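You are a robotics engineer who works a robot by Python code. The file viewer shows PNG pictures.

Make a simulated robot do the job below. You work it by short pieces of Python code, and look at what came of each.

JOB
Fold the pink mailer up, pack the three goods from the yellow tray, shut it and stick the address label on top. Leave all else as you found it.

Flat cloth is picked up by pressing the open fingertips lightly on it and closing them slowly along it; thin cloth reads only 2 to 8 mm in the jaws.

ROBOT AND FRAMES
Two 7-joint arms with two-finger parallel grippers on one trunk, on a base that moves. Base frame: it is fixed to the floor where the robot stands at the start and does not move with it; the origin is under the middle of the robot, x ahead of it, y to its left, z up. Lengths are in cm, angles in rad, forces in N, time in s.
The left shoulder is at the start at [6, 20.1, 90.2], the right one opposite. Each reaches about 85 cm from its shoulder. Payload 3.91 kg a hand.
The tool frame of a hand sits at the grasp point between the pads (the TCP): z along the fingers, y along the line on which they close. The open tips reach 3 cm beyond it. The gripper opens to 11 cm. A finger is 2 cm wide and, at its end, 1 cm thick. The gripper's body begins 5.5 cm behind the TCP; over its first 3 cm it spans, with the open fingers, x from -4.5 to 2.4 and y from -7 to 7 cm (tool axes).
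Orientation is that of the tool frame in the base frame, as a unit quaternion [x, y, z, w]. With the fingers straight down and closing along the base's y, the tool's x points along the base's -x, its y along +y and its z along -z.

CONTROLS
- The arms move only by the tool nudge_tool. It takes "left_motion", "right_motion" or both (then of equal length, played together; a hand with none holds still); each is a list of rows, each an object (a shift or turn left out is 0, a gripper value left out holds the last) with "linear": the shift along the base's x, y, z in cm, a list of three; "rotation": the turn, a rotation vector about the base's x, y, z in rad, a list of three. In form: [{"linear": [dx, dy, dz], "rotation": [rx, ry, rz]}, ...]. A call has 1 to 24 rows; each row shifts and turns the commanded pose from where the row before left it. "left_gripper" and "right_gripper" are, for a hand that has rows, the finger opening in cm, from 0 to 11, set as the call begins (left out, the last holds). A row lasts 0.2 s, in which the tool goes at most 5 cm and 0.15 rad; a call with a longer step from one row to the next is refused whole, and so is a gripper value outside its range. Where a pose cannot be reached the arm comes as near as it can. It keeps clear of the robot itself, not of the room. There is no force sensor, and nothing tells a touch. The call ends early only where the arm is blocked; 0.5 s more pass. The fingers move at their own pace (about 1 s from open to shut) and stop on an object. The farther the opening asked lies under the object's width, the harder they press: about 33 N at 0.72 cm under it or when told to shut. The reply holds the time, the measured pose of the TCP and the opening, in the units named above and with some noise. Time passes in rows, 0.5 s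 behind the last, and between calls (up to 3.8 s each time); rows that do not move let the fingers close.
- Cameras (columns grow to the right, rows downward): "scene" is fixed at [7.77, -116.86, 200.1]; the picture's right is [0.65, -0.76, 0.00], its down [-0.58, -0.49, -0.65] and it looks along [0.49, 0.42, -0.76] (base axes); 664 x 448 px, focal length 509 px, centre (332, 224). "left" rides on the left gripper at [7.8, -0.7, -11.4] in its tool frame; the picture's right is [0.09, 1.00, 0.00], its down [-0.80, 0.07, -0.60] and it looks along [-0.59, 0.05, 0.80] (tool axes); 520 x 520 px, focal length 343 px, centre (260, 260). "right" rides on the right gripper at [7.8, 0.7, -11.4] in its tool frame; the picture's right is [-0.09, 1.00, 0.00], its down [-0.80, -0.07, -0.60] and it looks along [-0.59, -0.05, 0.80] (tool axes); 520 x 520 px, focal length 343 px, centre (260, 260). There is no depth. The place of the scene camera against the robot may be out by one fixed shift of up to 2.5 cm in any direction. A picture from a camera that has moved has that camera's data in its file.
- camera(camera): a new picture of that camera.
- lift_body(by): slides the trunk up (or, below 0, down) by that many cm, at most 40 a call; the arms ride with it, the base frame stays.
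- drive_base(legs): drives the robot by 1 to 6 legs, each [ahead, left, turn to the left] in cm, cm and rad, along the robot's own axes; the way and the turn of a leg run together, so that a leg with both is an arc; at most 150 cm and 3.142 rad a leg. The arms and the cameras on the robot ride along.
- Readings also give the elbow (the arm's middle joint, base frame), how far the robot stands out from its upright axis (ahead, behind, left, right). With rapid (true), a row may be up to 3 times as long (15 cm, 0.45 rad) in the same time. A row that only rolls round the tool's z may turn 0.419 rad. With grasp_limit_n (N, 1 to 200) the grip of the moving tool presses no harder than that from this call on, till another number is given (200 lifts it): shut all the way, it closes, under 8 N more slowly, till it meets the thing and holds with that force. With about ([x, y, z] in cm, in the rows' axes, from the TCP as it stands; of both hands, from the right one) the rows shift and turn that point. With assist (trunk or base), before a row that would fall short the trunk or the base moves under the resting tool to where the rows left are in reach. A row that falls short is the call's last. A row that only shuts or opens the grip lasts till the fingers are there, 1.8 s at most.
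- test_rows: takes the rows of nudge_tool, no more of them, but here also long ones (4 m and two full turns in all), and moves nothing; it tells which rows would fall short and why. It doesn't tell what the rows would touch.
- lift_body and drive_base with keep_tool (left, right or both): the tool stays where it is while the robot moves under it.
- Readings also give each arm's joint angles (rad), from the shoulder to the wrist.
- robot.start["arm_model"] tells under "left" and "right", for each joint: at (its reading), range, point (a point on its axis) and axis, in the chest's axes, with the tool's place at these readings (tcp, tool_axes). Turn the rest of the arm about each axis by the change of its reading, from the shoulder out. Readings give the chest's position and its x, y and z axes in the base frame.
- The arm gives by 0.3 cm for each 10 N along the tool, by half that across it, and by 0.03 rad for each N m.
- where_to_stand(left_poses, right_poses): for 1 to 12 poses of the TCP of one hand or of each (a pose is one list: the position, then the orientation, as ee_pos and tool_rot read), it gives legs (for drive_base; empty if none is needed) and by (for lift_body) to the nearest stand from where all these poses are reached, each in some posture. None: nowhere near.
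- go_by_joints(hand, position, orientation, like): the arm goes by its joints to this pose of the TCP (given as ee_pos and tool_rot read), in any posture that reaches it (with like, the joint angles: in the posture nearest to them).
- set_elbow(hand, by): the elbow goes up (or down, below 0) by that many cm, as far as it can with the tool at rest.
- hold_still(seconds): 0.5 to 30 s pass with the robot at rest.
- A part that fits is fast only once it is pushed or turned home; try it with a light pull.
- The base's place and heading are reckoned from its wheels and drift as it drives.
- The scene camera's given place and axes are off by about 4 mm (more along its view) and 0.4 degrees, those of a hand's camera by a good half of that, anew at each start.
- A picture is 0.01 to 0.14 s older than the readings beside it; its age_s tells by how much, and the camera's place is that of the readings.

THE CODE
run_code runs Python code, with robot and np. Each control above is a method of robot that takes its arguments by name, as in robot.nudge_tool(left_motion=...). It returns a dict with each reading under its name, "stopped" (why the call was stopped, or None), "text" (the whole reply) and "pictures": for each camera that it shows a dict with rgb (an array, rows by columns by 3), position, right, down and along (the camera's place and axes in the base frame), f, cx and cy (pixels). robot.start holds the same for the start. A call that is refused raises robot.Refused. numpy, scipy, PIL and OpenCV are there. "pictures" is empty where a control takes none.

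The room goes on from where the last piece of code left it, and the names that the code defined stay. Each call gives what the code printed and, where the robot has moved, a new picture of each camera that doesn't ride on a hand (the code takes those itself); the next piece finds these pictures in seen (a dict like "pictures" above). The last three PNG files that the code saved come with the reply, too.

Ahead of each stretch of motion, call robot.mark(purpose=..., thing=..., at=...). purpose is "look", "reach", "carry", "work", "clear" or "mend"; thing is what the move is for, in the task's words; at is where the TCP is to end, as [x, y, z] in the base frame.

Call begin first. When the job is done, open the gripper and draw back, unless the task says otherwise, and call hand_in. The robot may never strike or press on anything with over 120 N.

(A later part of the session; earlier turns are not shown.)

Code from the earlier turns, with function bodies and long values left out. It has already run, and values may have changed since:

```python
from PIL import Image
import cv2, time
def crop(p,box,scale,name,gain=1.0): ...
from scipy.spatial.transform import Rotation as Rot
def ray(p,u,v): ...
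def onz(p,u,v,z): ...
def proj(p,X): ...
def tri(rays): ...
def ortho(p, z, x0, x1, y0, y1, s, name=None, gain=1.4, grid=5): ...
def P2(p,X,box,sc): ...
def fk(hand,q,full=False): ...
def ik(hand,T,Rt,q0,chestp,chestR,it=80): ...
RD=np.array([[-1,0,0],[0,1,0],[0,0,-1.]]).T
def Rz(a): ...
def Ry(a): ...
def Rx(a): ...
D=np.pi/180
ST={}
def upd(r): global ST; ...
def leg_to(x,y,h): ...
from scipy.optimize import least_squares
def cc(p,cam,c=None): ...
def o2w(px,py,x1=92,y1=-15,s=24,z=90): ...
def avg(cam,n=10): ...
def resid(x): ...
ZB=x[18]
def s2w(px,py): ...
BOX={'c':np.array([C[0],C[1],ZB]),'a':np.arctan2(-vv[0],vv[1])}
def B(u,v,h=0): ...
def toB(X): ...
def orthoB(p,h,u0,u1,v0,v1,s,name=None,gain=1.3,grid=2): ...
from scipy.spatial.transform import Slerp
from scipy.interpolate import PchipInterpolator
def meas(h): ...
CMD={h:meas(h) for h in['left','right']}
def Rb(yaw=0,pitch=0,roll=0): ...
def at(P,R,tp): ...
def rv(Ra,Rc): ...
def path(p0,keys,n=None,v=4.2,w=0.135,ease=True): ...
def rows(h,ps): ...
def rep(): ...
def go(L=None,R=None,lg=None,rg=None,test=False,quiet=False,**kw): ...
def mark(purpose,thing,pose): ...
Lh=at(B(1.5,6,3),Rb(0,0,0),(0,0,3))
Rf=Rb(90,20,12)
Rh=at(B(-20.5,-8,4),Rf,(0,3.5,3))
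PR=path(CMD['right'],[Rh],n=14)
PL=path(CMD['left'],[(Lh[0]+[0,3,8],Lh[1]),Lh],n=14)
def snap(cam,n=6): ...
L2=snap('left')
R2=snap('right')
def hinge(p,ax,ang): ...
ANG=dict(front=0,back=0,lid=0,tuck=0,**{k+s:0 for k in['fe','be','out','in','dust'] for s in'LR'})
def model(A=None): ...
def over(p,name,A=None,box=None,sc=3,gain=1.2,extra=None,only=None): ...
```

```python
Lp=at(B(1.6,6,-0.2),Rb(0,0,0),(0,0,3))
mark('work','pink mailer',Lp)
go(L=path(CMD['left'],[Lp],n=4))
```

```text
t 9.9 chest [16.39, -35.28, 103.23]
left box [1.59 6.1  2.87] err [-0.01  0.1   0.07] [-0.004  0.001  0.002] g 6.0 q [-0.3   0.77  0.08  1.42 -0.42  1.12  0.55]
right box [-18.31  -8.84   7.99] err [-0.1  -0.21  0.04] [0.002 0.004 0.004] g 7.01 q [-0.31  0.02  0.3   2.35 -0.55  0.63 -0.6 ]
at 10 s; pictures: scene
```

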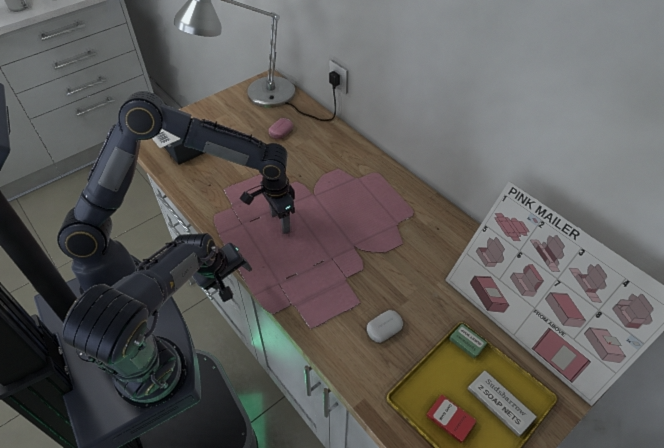

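```python
Lp1=at(B(1.5,6,-0.32),Rb(0,0,0),(0,0,3));Lp2=at(B(-1.0,6,-0.32),Rb(0,0,0),(0,0,3))
mark('work','pink mailer',Lp2)
go(L=[Lp1]+path(Lp1,[Lp2],n=4))
L3=snap('left');R3=snap('right');S3=snap('scene')
def pts_box(p,uvs,sc=3,h=0,org=(0,0)): 
    for uv in uvs: print(uv,toB(onz(p,org[0]+uv[0]/sc,org[1]+uv[1]/sc,BOX['c'][2]+h)).round(2))
BOX0=dict(BOX)
BOX['c']=B(-2.5,0,-0.1)
over(L3,'a.png');over(R3,'b.png');over(S3,'c.png',sc=6,gain=1.5)
```

```text
t 11.3 chest [16.37, -35.27, 103.22]
left box [-1.    5.93  2.9 ] err [-0.   -0.07  0.22] [-0.002 -0.002 -0.001] g 6.0 q [-0.32  0.71  0.08  1.53 -0.43  1.08  0.59]
right box [-18.31  -8.84   7.98] err [-0.1  -0.21  0.03] [0.002 0.004 0.004] g 7.01 q [-0.31  0.02  0.3   2.35 -0.55  0.63 -0.6 ]
at 11 s; pictures: scene, a.png, b.png, c.png
```

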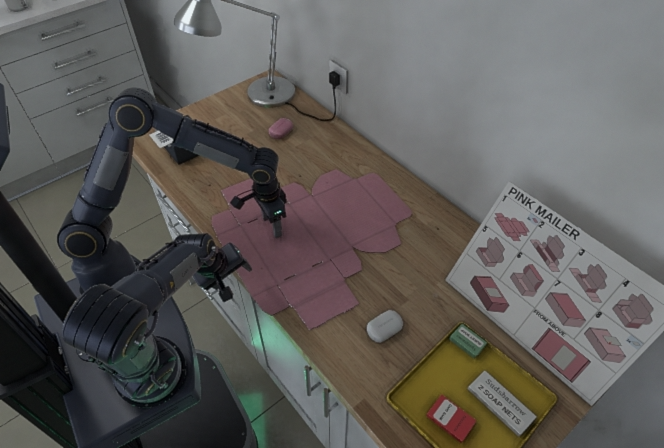

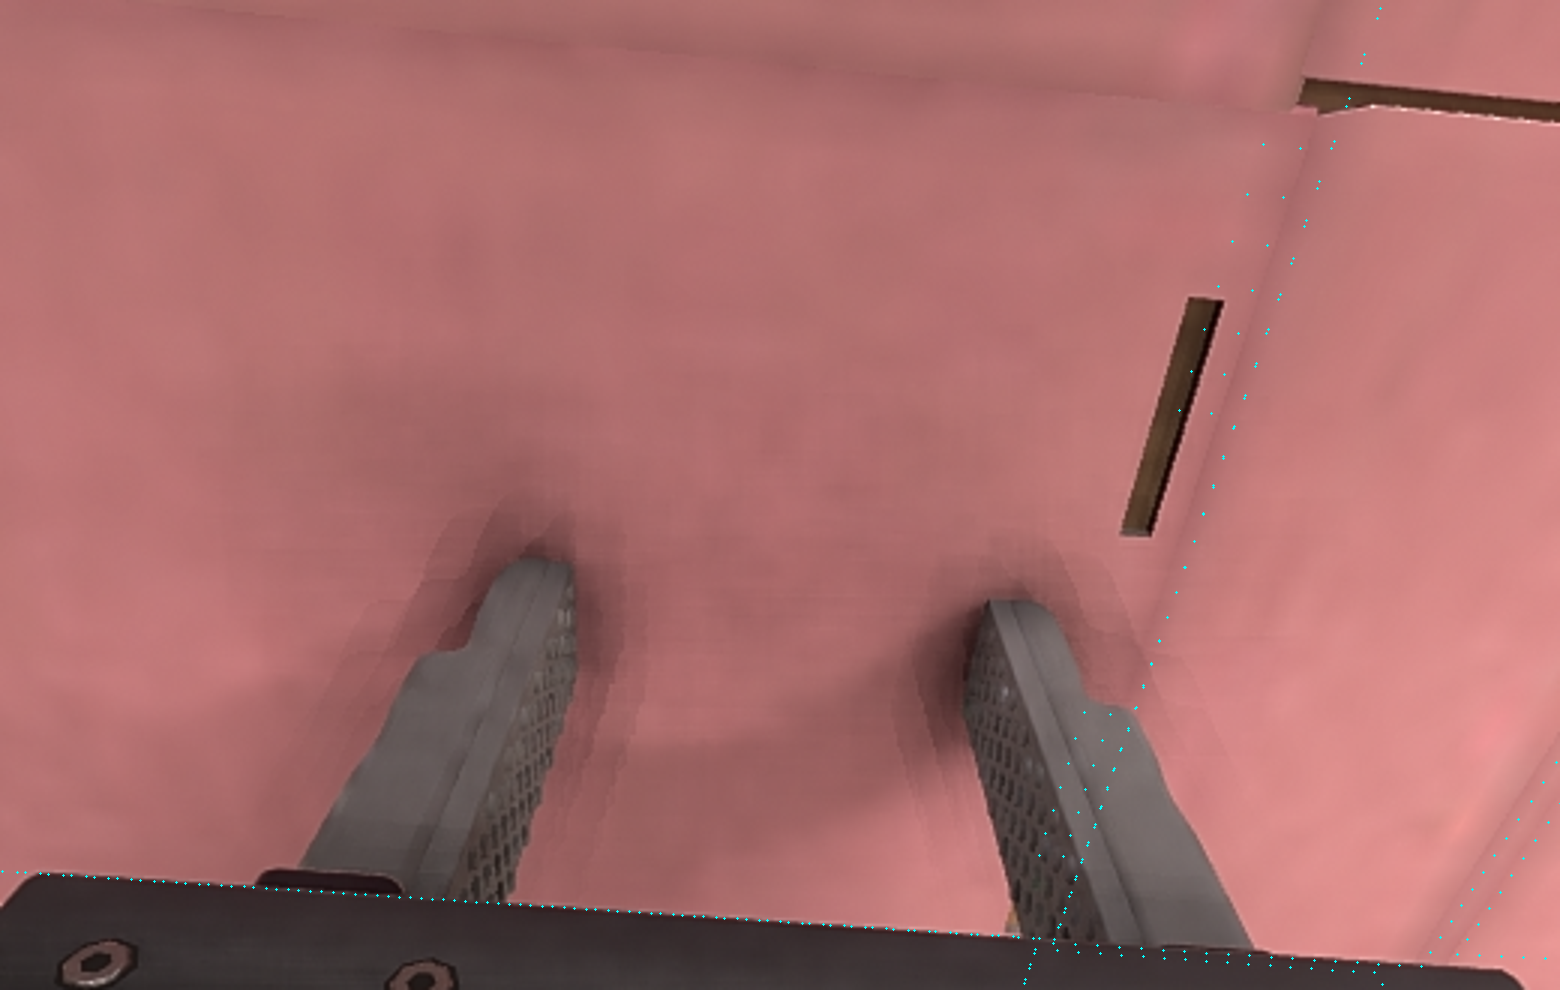

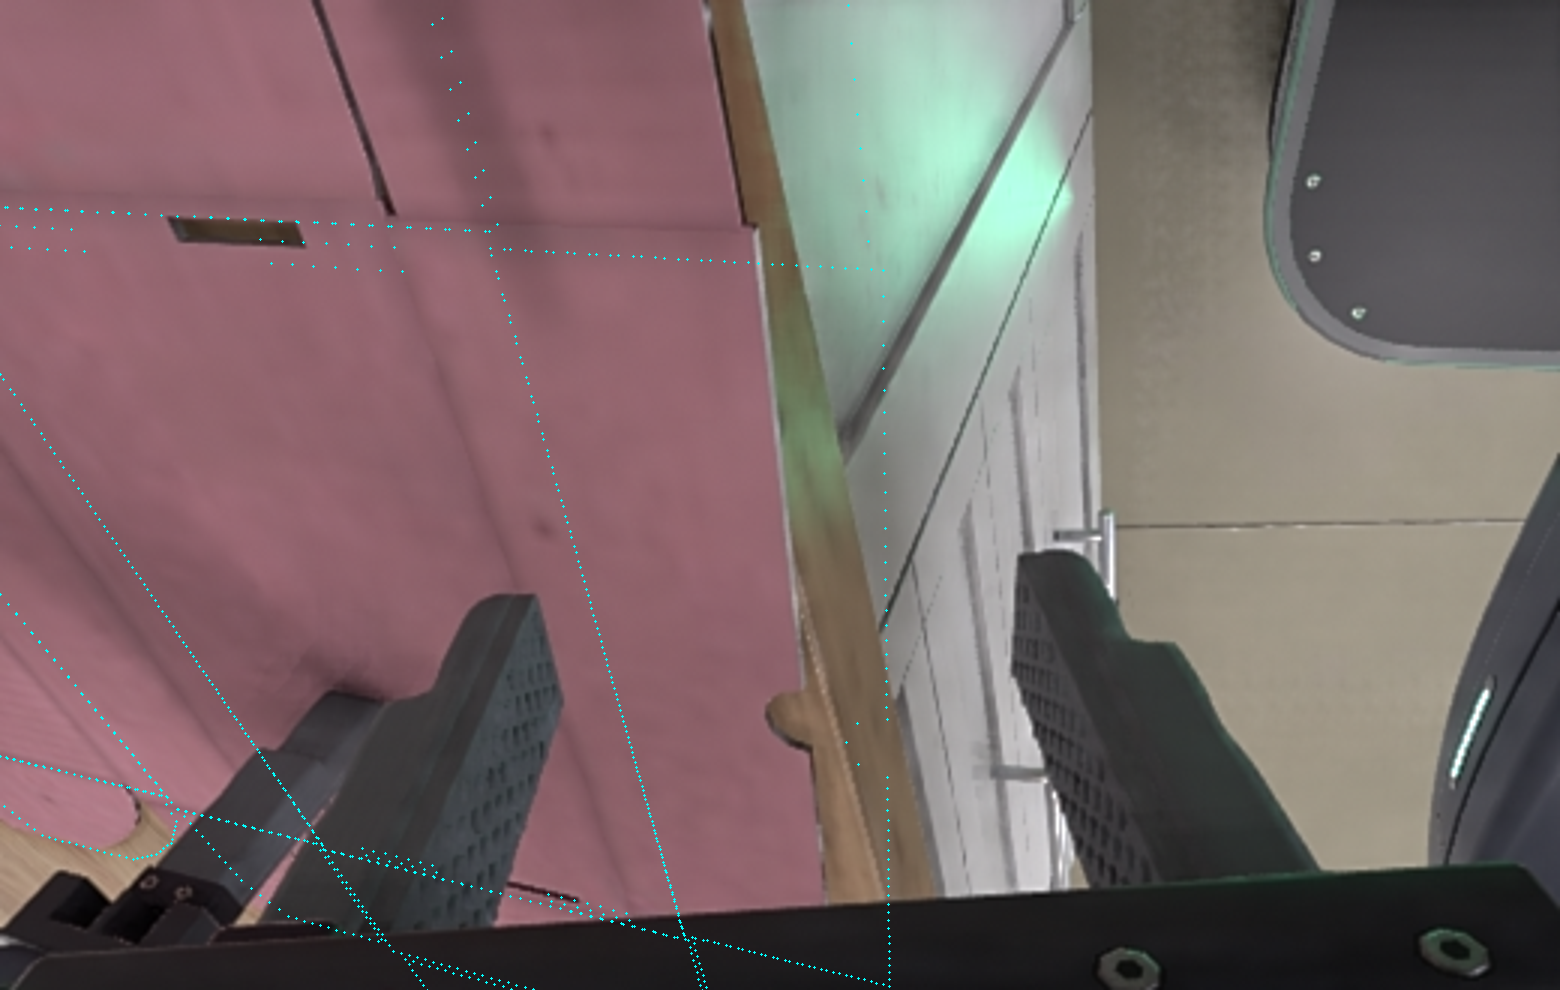

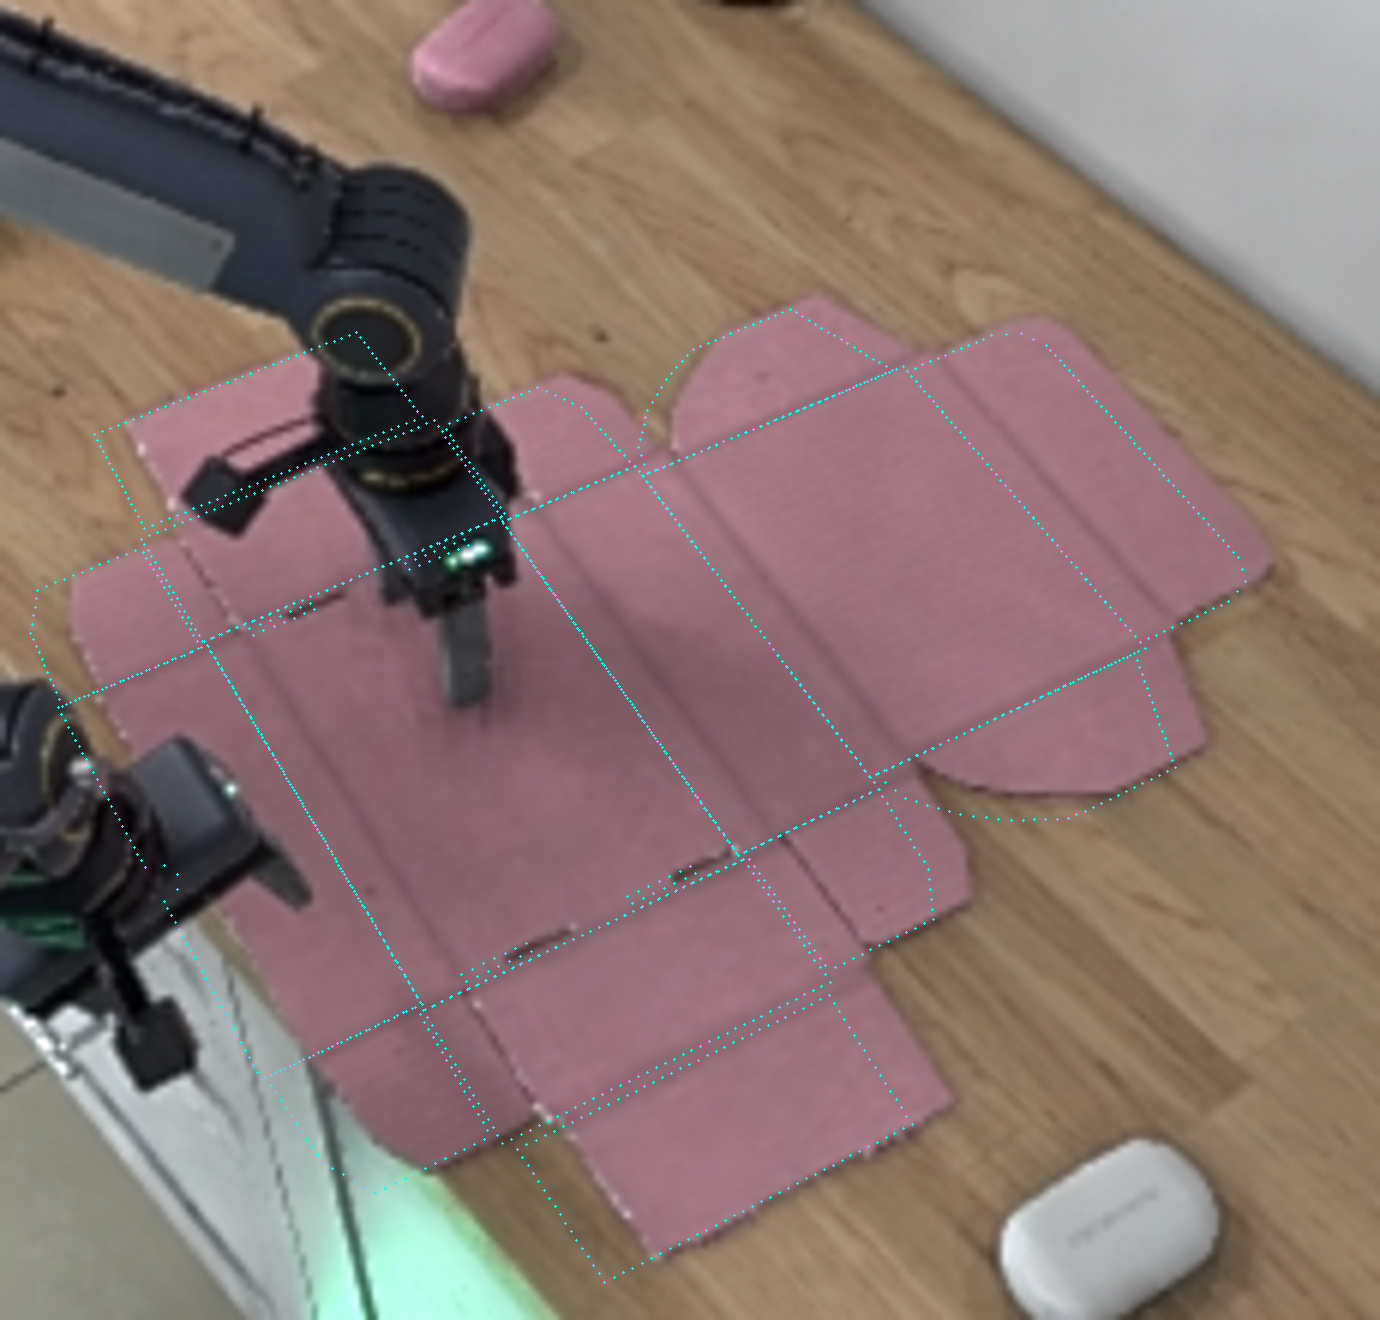

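```python
BOX['c']=BOX0['c']+[0,0,-0.1]
pts_box(L3,[(1188,297),(1224,300),(1121,532),(1152,534),(1305,78),(1318,115)])
print()
pts_box(R3,[(166,216),(181,241),(297,221),(305,247),(393,215),(754,226),(800,690),(541,527)])
print('counter edge')
pts_box(R3,[(800,600),(840,730),(885,890)],h=-0.25)
pts_box(R2,[(752,400),(800,590),(885,890)],h=-0.25)
crop(R3,(230,40,290,130),14,'a.png',1.3);crop(R3,(240,190,300,290),14,'b.png',1.3);crop(L3,(360,0,520,190),7,'c.png',1.2)
```

```text
(1188, 297) [-6.35 10.58  0.  ]
(1224, 300) [-6.35 11.05  0.  ]
(1121, 532) [-3.17 10.64  0.  ]
(1152, 534) [-3.18 11.1   0.  ]
(1305, 78) [-8.72 11.17  0.  ]
(1318, 115) [-8.39 11.46  0.  ]

(166, 216) [ -2.82 -11.74   0.  ]
(181, 241) [ -2.89 -11.27   0.  ]
(297, 221) [ -6.02 -11.77   0.  ]
(305, 247) [ -5.96 -11.29   0.  ]
(393, 215) [ -8.27 -11.96   0.  ]
(754, 226) [-15.33 -12.04   0.  ]
(800, 690) [-15.35  -1.54   0.  ]
(541, 527) [-9.41 -5.34  0.  ]
counter edge
(800, 600) [-15.46  -4.1   -0.25]
(840, 730) [-16.22  -0.12  -0.25]
(885, 890) [-17.32   6.38  -0.25]
(752, 400) [-14.83  -8.79  -0.25]
(800, 590) [-15.47  -4.35  -0.25]
(885, 890) [-17.32   6.43  -0.25]
at 11 s; pictures: a.png, b.png, c.png
```

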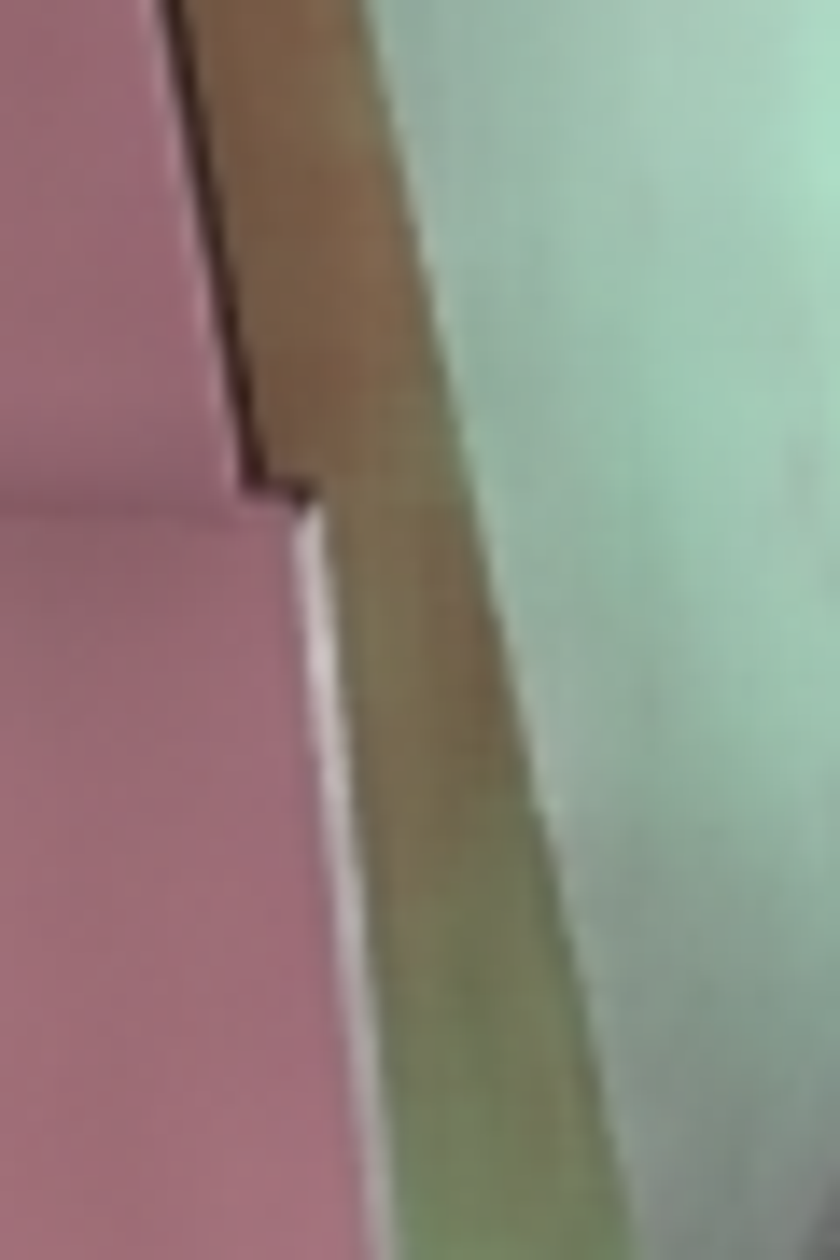

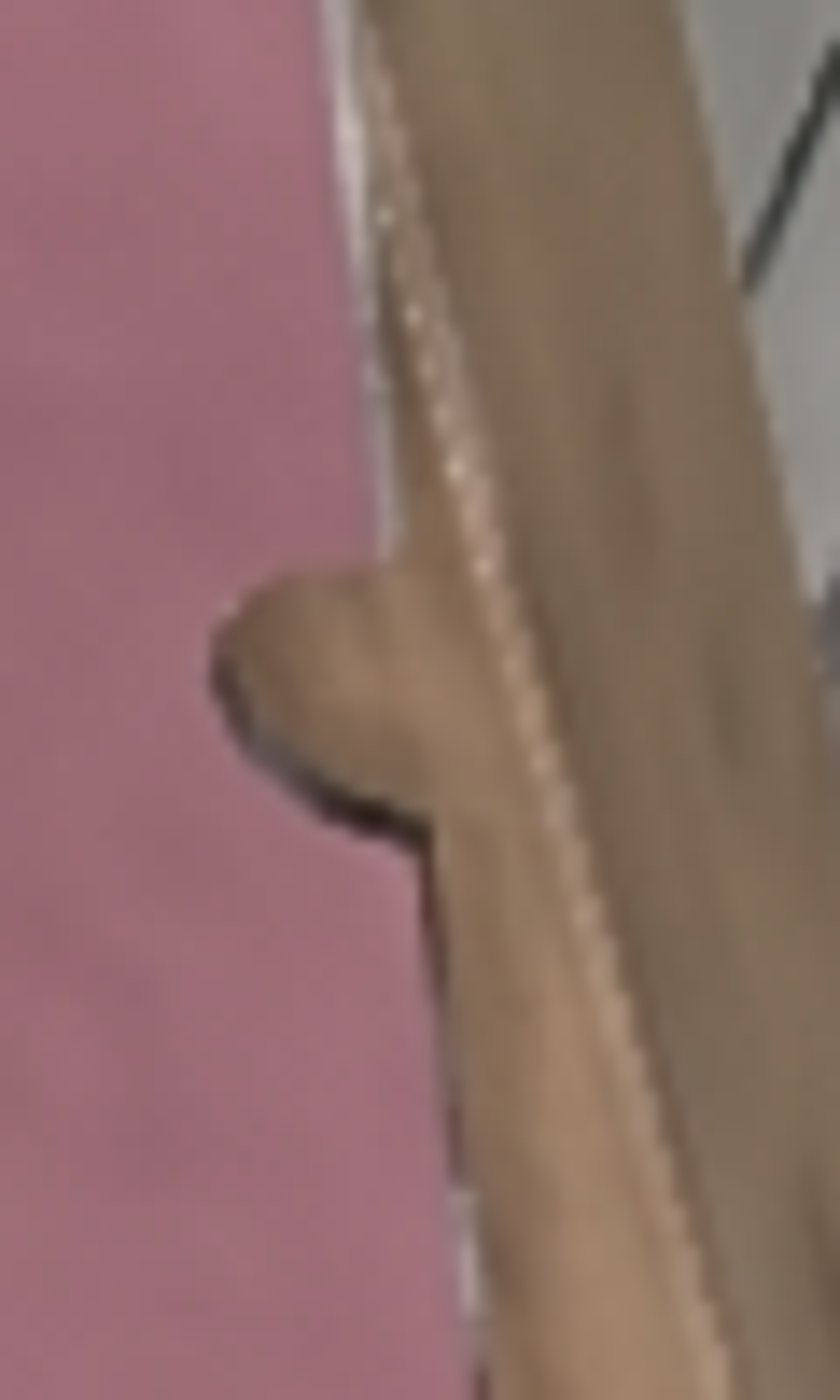

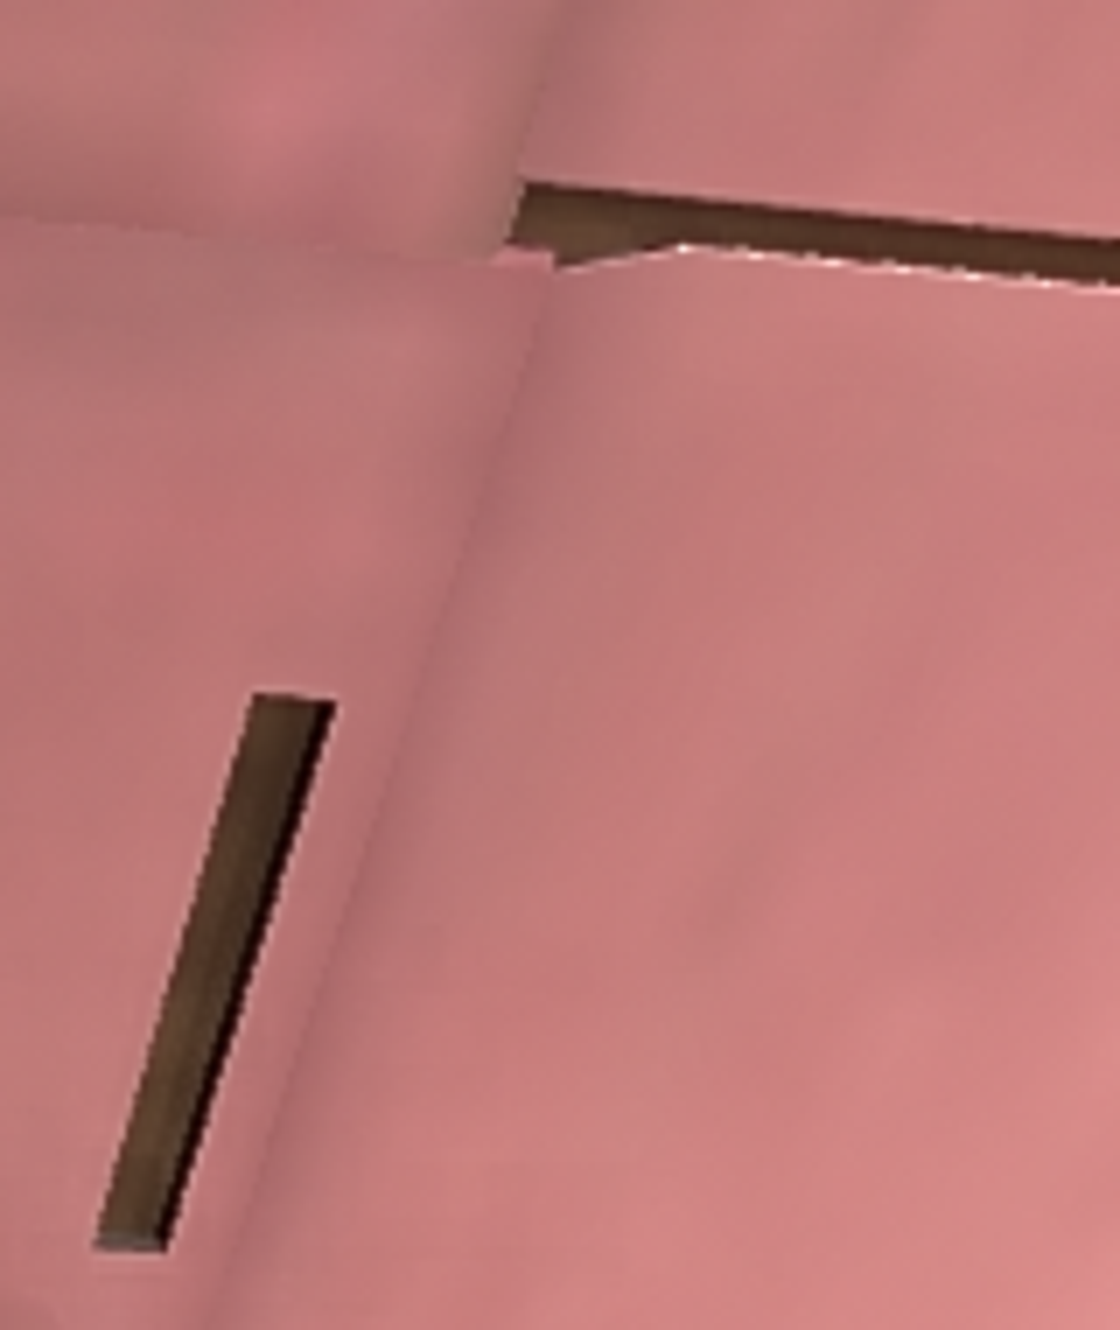

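```python
def setbox(du=0,dv=0,da=0,dh=0):
    BOX['c']=B(du,dv,dh);BOX['a']=BOX['a']+da
setbox(-0.55,-0.28,0.011)
Rf=Rb(90,15,12)
pre=at(B(-15.6,-10.0,-0.12),Rf,(0,3.5,2.0))
mid=at(B(-17,-10.0,0.5),Rf,(0,3.5,2.0))
mark('reach','front wall of the mailer',pre)
PR=path(CMD['right'],[mid,pre],n=5)
go(L=[(CMD['left'][0]+[0,0,-0.1],CMD['left'][1])],R=PR,rg=7)
R4=snap('right');T,Rm=meas('right')
over(R4,'a.png',extra=[T+Rm@np.array(v) for v in[(1,3.5,3),(-1,3.5,3),(1,3.5,2),(-1,3.5,2)]])
print([toB(T+Rm@np.array(v)).round(2) for v in[(1,3.5,3),(-1,3.5,3),(0,3.5,2),(1,-3.5,3)]])
```

```text
t 12.6 chest [16.39, -35.28, 103.22]
left box [-0.39  6.21  2.99] err [-0.01 -0.08  0.31] [ 0.     0.    -0.001] g 6.0 q [-0.32  0.71  0.08  1.53 -0.43  1.08  0.59]
right box [-12.95 -10.59   2.54] err [-0.23 -0.18 -0.14] [0.001 0.002 0.006] g 7.01 q [-0.16  0.26  0.19  2.26 -0.58  0.5  -0.78]
[array([-15.52, -10.96,  -1.4 ]), array([-15.64,  -9.  ,  -0.99]), array([-15.83, -10.19,  -0.25]), array([ -8.76, -10.92,   0.4 ])]
at 13 s; pictures: scene, a.png
```

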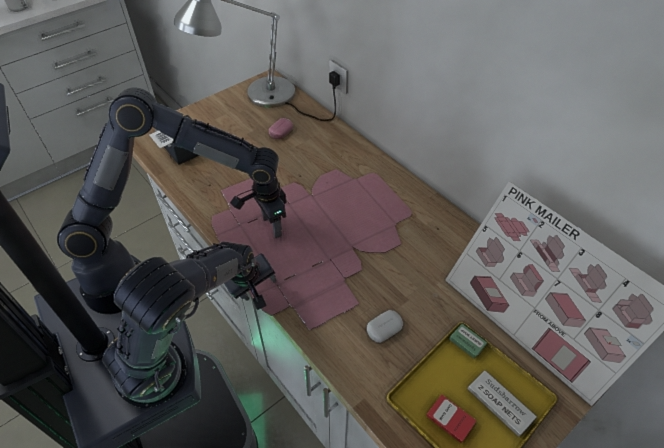

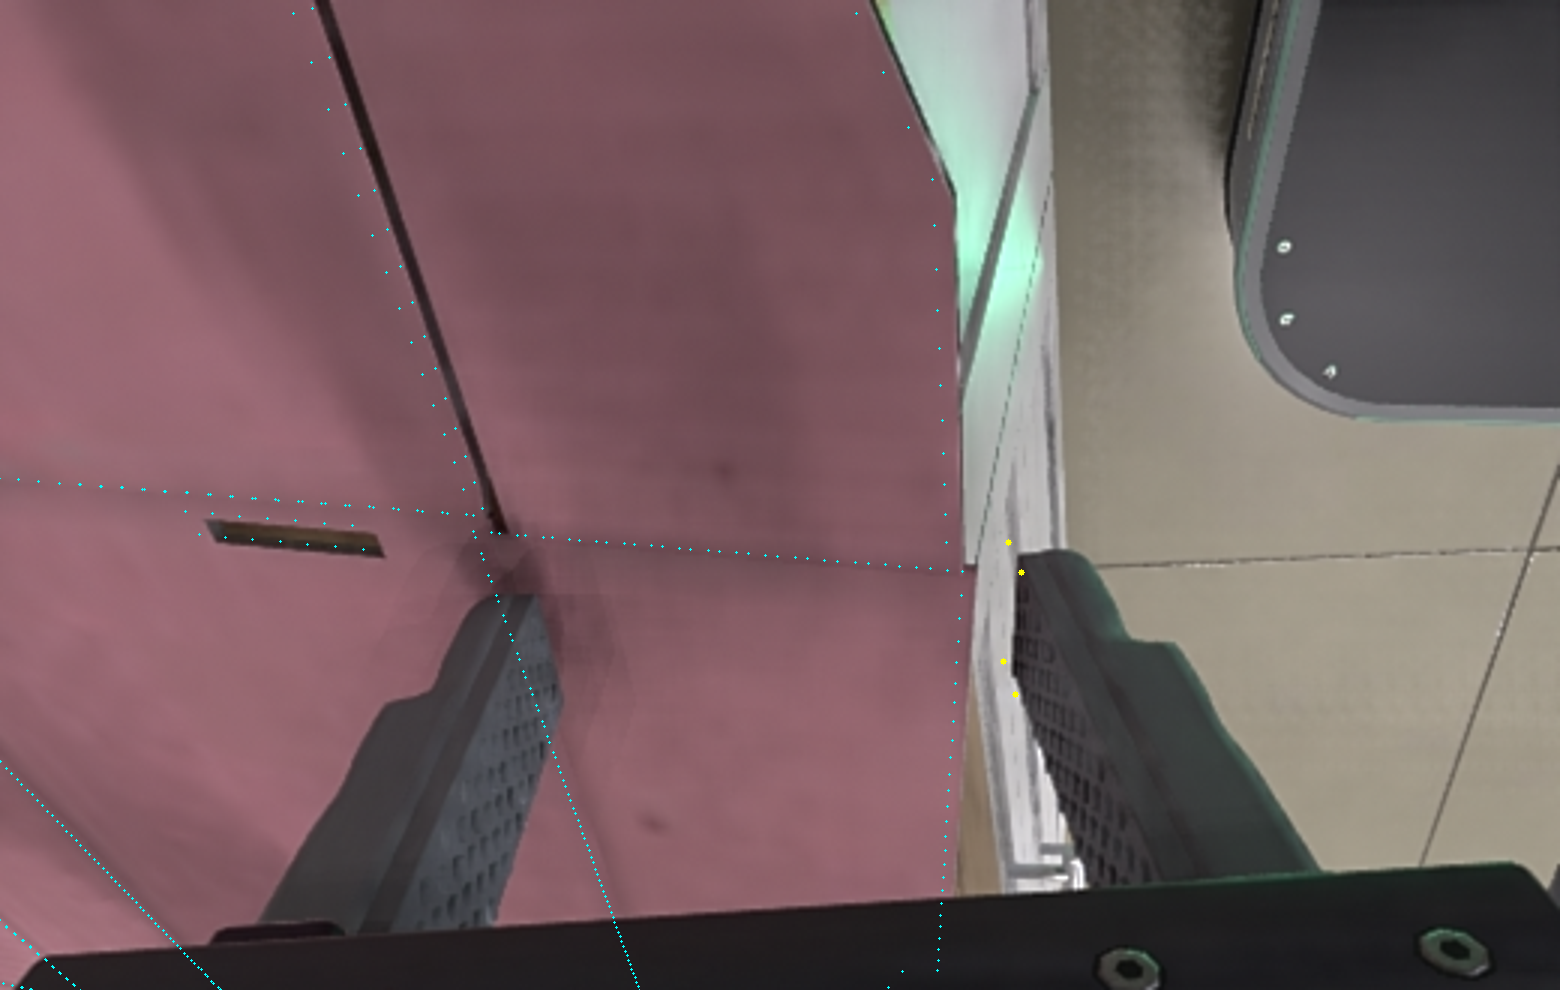

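```python
def fw(th,r=7.13,tp=(0,3.5,2.0),R=None): return at(B(-7.55-r*np.cos(th*D),-10.0,0.05+r*np.sin(th*D)),Rf if R is None else R,tp)
PR=[fw(0,7.5),fw(0,7.2),fw(2),fw(7),fw(14),fw(22),fw(30),fw(35)]
mark('work','front wall of the mailer',fw(110,6))
go(R=PR)
R5=snap('right');L5=snap('left')
over(R5,'a.png',{'front':35});over(L5,'b.png',{'front':35})
```

```text
t 14.5 chest [16.38, -35.28, 103.22]
left box [-0.36  6.19  2.99] err [ 0.02 -0.1   0.31] [-0.002 -0.002  0.002] g 6.0 q [-0.32  0.71  0.08  1.53 -0.43  1.08  0.59]
right box [-10.66 -10.52   7.02] err [-0.14 -0.11  0.09] [0.001 0.002 0.004] g 7.01 q [-0.13  0.2   0.25  2.13 -0.45  0.67 -0.91]
at 15 s; pictures: scene, a.png, b.png
```

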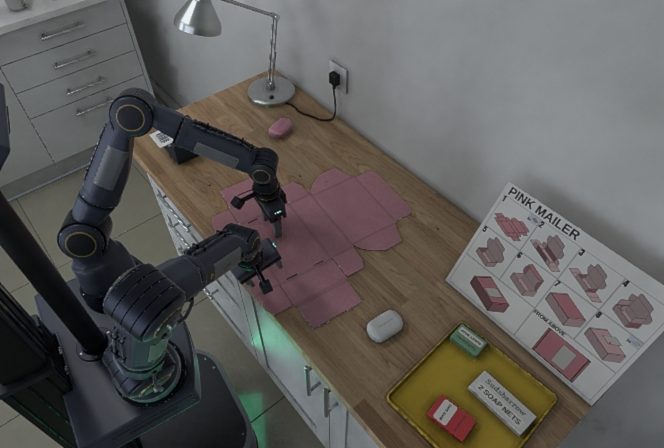

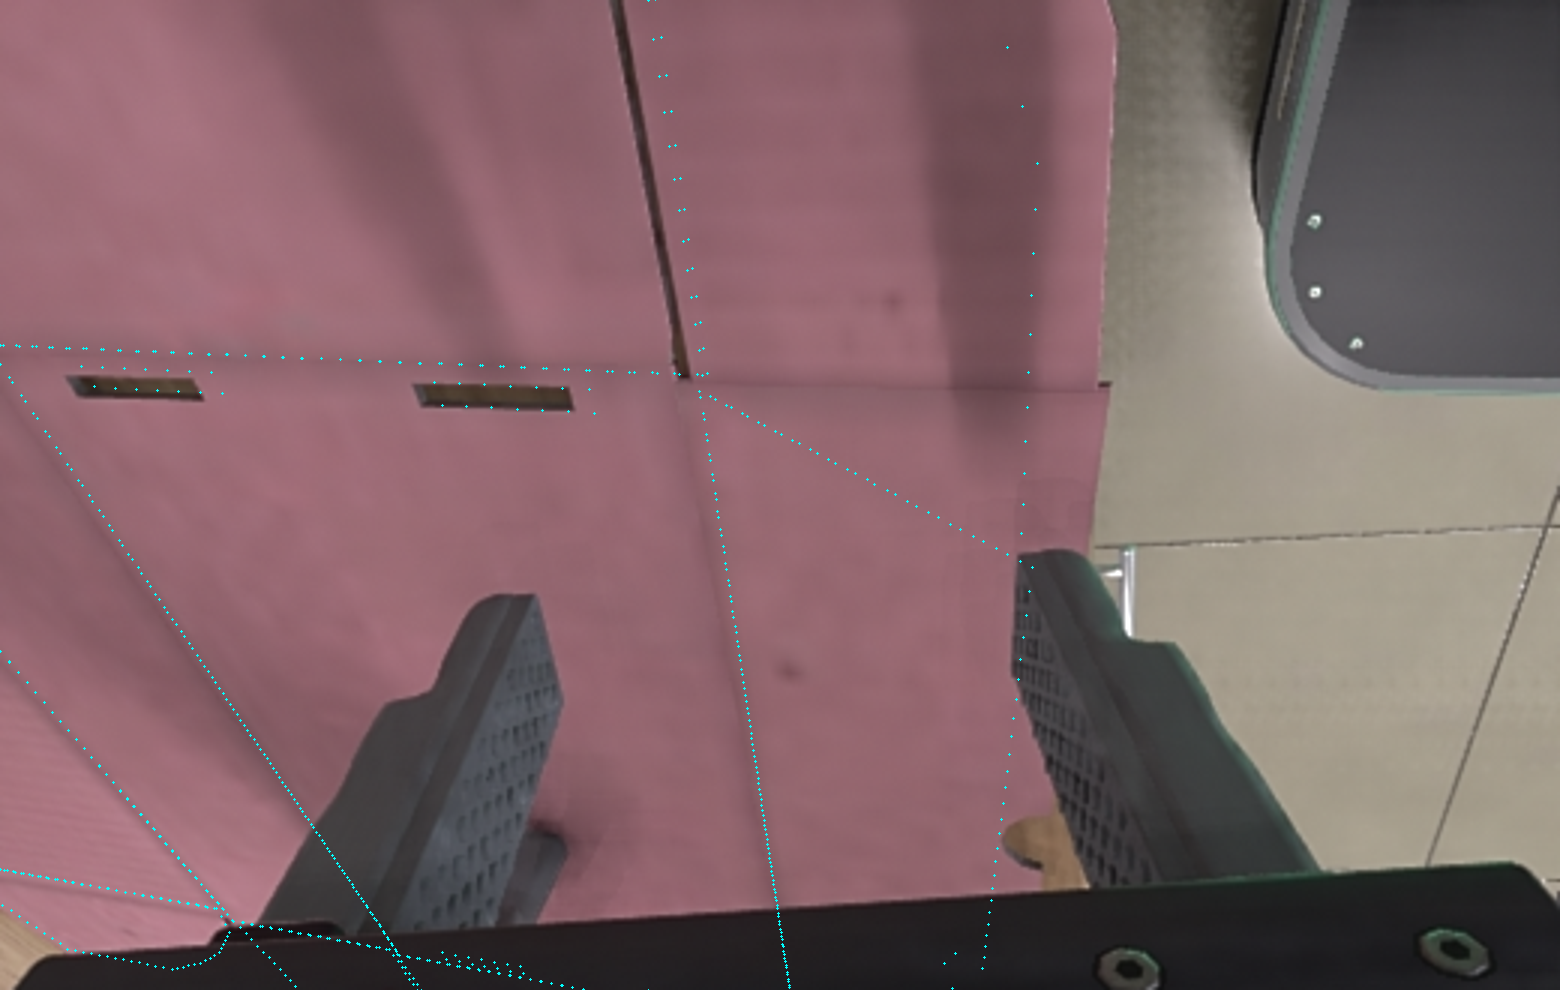

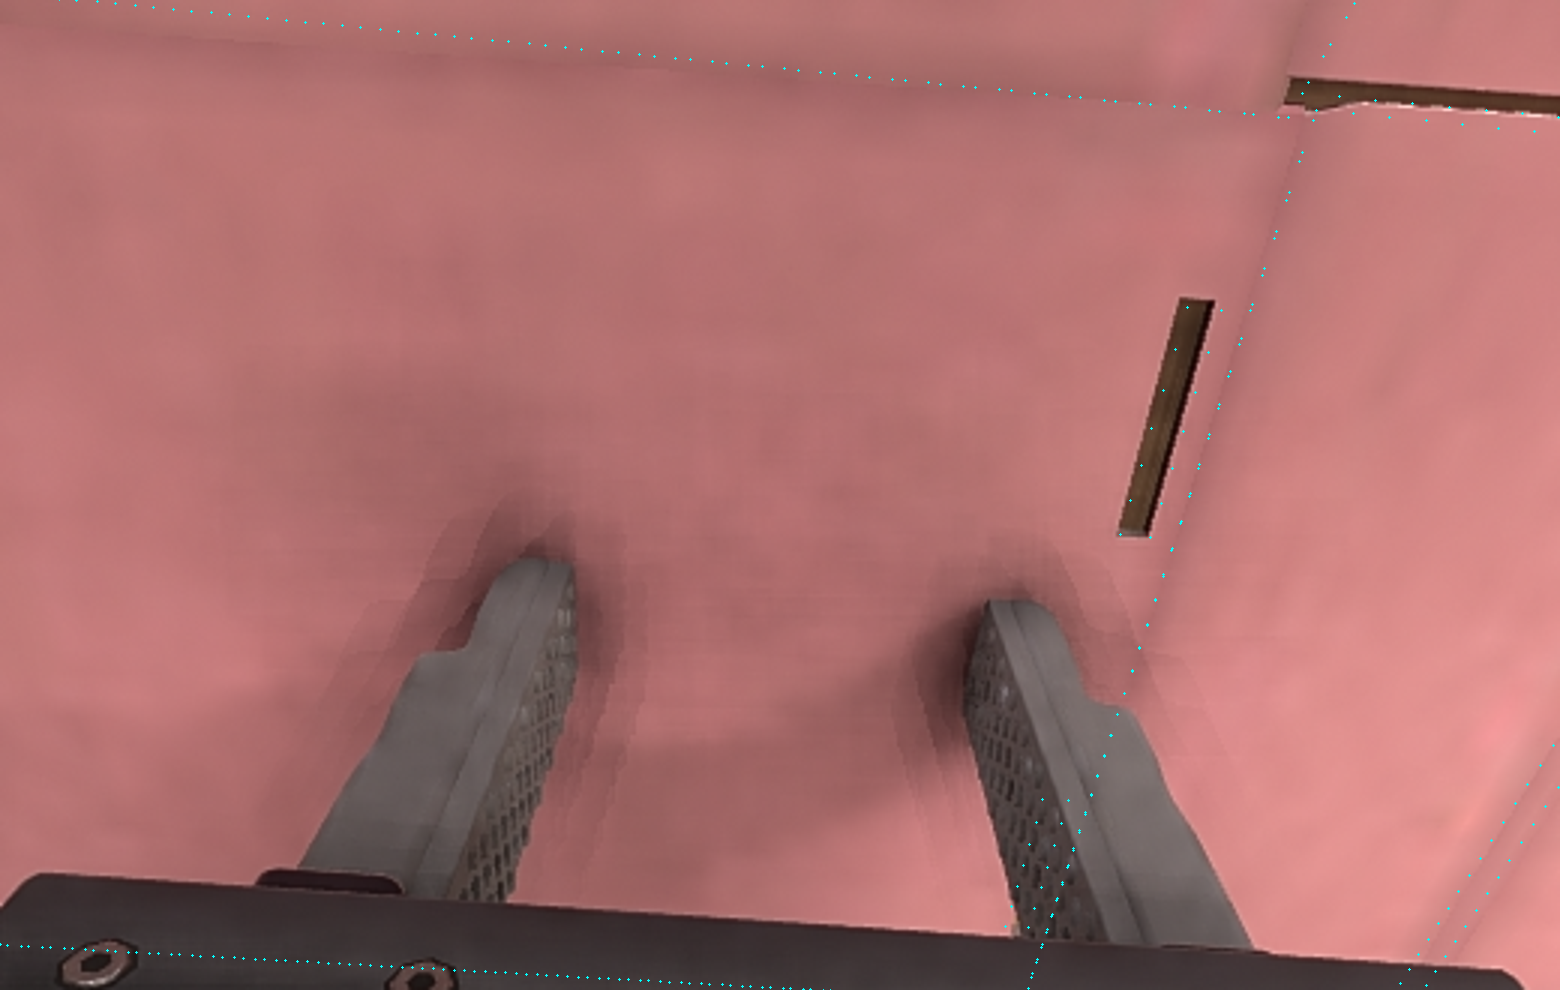

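```python
def fitbox(obs,free_h=False,apply=True):
    # obs: (picture, pixel(u,v), model point in box frame)
    def f(x):
        c=B(x[0],x[1],x[3] if free_h else 0);a=BOX['a']+x[2];r=[]
        for p,uv,m in obs:
            X=c+Rz(a)@np.array(m,float);dist=(X-p['position'])@p['along']
            r+=list((proj(p,X)-uv)*dist/p['f'])
        return np.r_[r,0.01*x[3]]
    s=least_squares(f,np.zeros(4));print('shift',s.x.round(3),'res',s.fun.round(2))
    if apply:setbox(s.x[0],s.x[1],s.x[2],s.x[3] if free_h else 0)
def o3(p,l,sc=3,org=(0,0)): return [(p,np.array(uv)/sc+org,m) for uv,m in l]
oR=o3(R5,[((66,376),(5.57,-11.38,0)),((80,397),(5.57,-10.93,0)),((194,379),(2.43,-11.38,0)),((204,401),(2.43,-10.93,0)),((413,384),(-2.43,-11.38,0)),((421,407),(-2.43,-10.93,0)),((570,388),(-5.57,-11.38,0)),((574,411),(-5.57,-10.93,0))])
oL=o3(L5,[((1180,297),(-5.57,10.93,0)),((1215,300),(-5.57,11.38,0)),((1117,534),(-2.43,10.93,0)),((1148,536),(-2.43,11.38,0))])
fitbox(oR,True,False);fitbox(oL,True,False);fitbox(oR+oL,False,True)
pts_box(R5,[(1109,385),(1090,548),(1003,838),(1116,35)])
print('counter',[toB(onz(R3,u/3,v/3,BOX['c'][2]-.25)).round(2) for u,v in[(800,600),(885,890)]])
```

```text
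shift [ 0.029 -0.015  0.023  0.216] res [-0.01  0.   -0.02  0.   -0.    0.    0.04 -0.01 -0.01  0.    0.01 -0.
 -0.03 -0.    0.02  0.    0.  ]
shift [ 0.127 -0.1    0.024  0.279] res [-0.    0.01  0.   -0.   -0.    0.   -0.   -0.    0.  ]
shift [0.199 0.067 0.023 0.   ] res [ 0.05 -0.03  0.04 -0.04  0.03 -0.03  0.07 -0.05 -0.03 -0.03 -0.01 -0.04
 -0.08 -0.04 -0.04 -0.04  0.06  0.05  0.05  0.04  0.07 -0.02  0.06 -0.02
  0.  ]
(1109, 385) [-14.93 -11.59   0.  ]
(1090, 548) [-14.99  -8.52   0.  ]
(1003, 838) [-13.93   0.05   0.  ]
(1116, 35) [-14.43 -16.19   0.  ]
counter [array([-15.23,  -3.37,  -0.25]), array([-16.73,   7.17,  -0.25])]
at 15 s; pictures: none, as the robot has not moved
```

```python
Rl=Rb(0,0,0)
l0=CMD['left']
PL=[(l0[0]+[0,0,0.9],l0[1])]+path((l0[0]+[0,0,0.9],l0[1]),[at(B(0.5,1.5,0.7),Rl,(0,0,3))],n=4)+[at(B(0.5,1.5,h),Rl,(0,0,3)) for h in(0.1,-0.3,-0.62)]
Rf=Rb(90,15,12)
pre=at(B(-15.45,-10.7,-0.05),Rf,(0,3.5,2.4))
PR=path(CMD['right'],[at(B(-16,-10.5,2),Rf,(0,3.5,2.4)),pre],n=6)
mark('mend','front wall of the mailer',pre)
go(L=PL[:1],quiet=True) if False else None
go(L=PL,R=PR,lg=6)
```

```text
t 16.4 chest [16.33, -35.27, 103.25]
left box [0.38 1.35 3.01] err [-0.12 -0.15  0.63] [ 0.001 -0.004  0.002] g 6.0 q [-0.41  0.8   0.08  1.42 -0.41  1.11  0.68]
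right box [-12.85 -11.17   3.12] err [-0.18  0.03 -0.  ] [ 0.001  0.    -0.   ] g 7.01 q [-0.12  0.24  0.21  2.25 -0.53  0.52 -0.88]
at 16 s; pictures: scene
```

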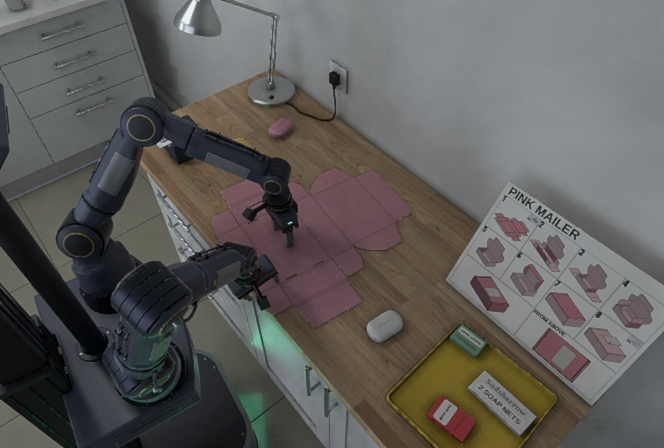

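```python
l0=CMD['left'];up=(l0[0]+[0,0,0.7],l0[1])
go(L=[up]*5+[(l0[0]+[0,0,0.3],l0[1]),l0],lg=11)
R6=snap('right');L6=snap('left');T,Rm=meas('right')
over(R6,'a.png',extra=[T+Rm@np.array(v) for v in[(1,3.5,3),(-1,3.5,3),(1,3.5,2.4),(-1,3.5,2.4)]]);over(L6,'b.png')
crop(R6,(300,160,380,250),12,'c.png',1.4)
```

```text
t 18.0 chest [16.35, -35.29, 103.25]
left box [0.46 1.44 3.01] err [-0.04 -0.06  0.63] [ 0.001 -0.004 -0.   ] g 10.97 q [-0.41  0.81  0.08  1.42 -0.41  1.11  0.68]
right box [-12.86 -11.17   3.13] err [-0.19  0.03  0.01] [ 0.001  0.    -0.   ] g 7.01 q [-0.12  0.24  0.21  2.25 -0.53  0.52 -0.88]
at 18 s; pictures: scene, a.png, b.png, c.png
```

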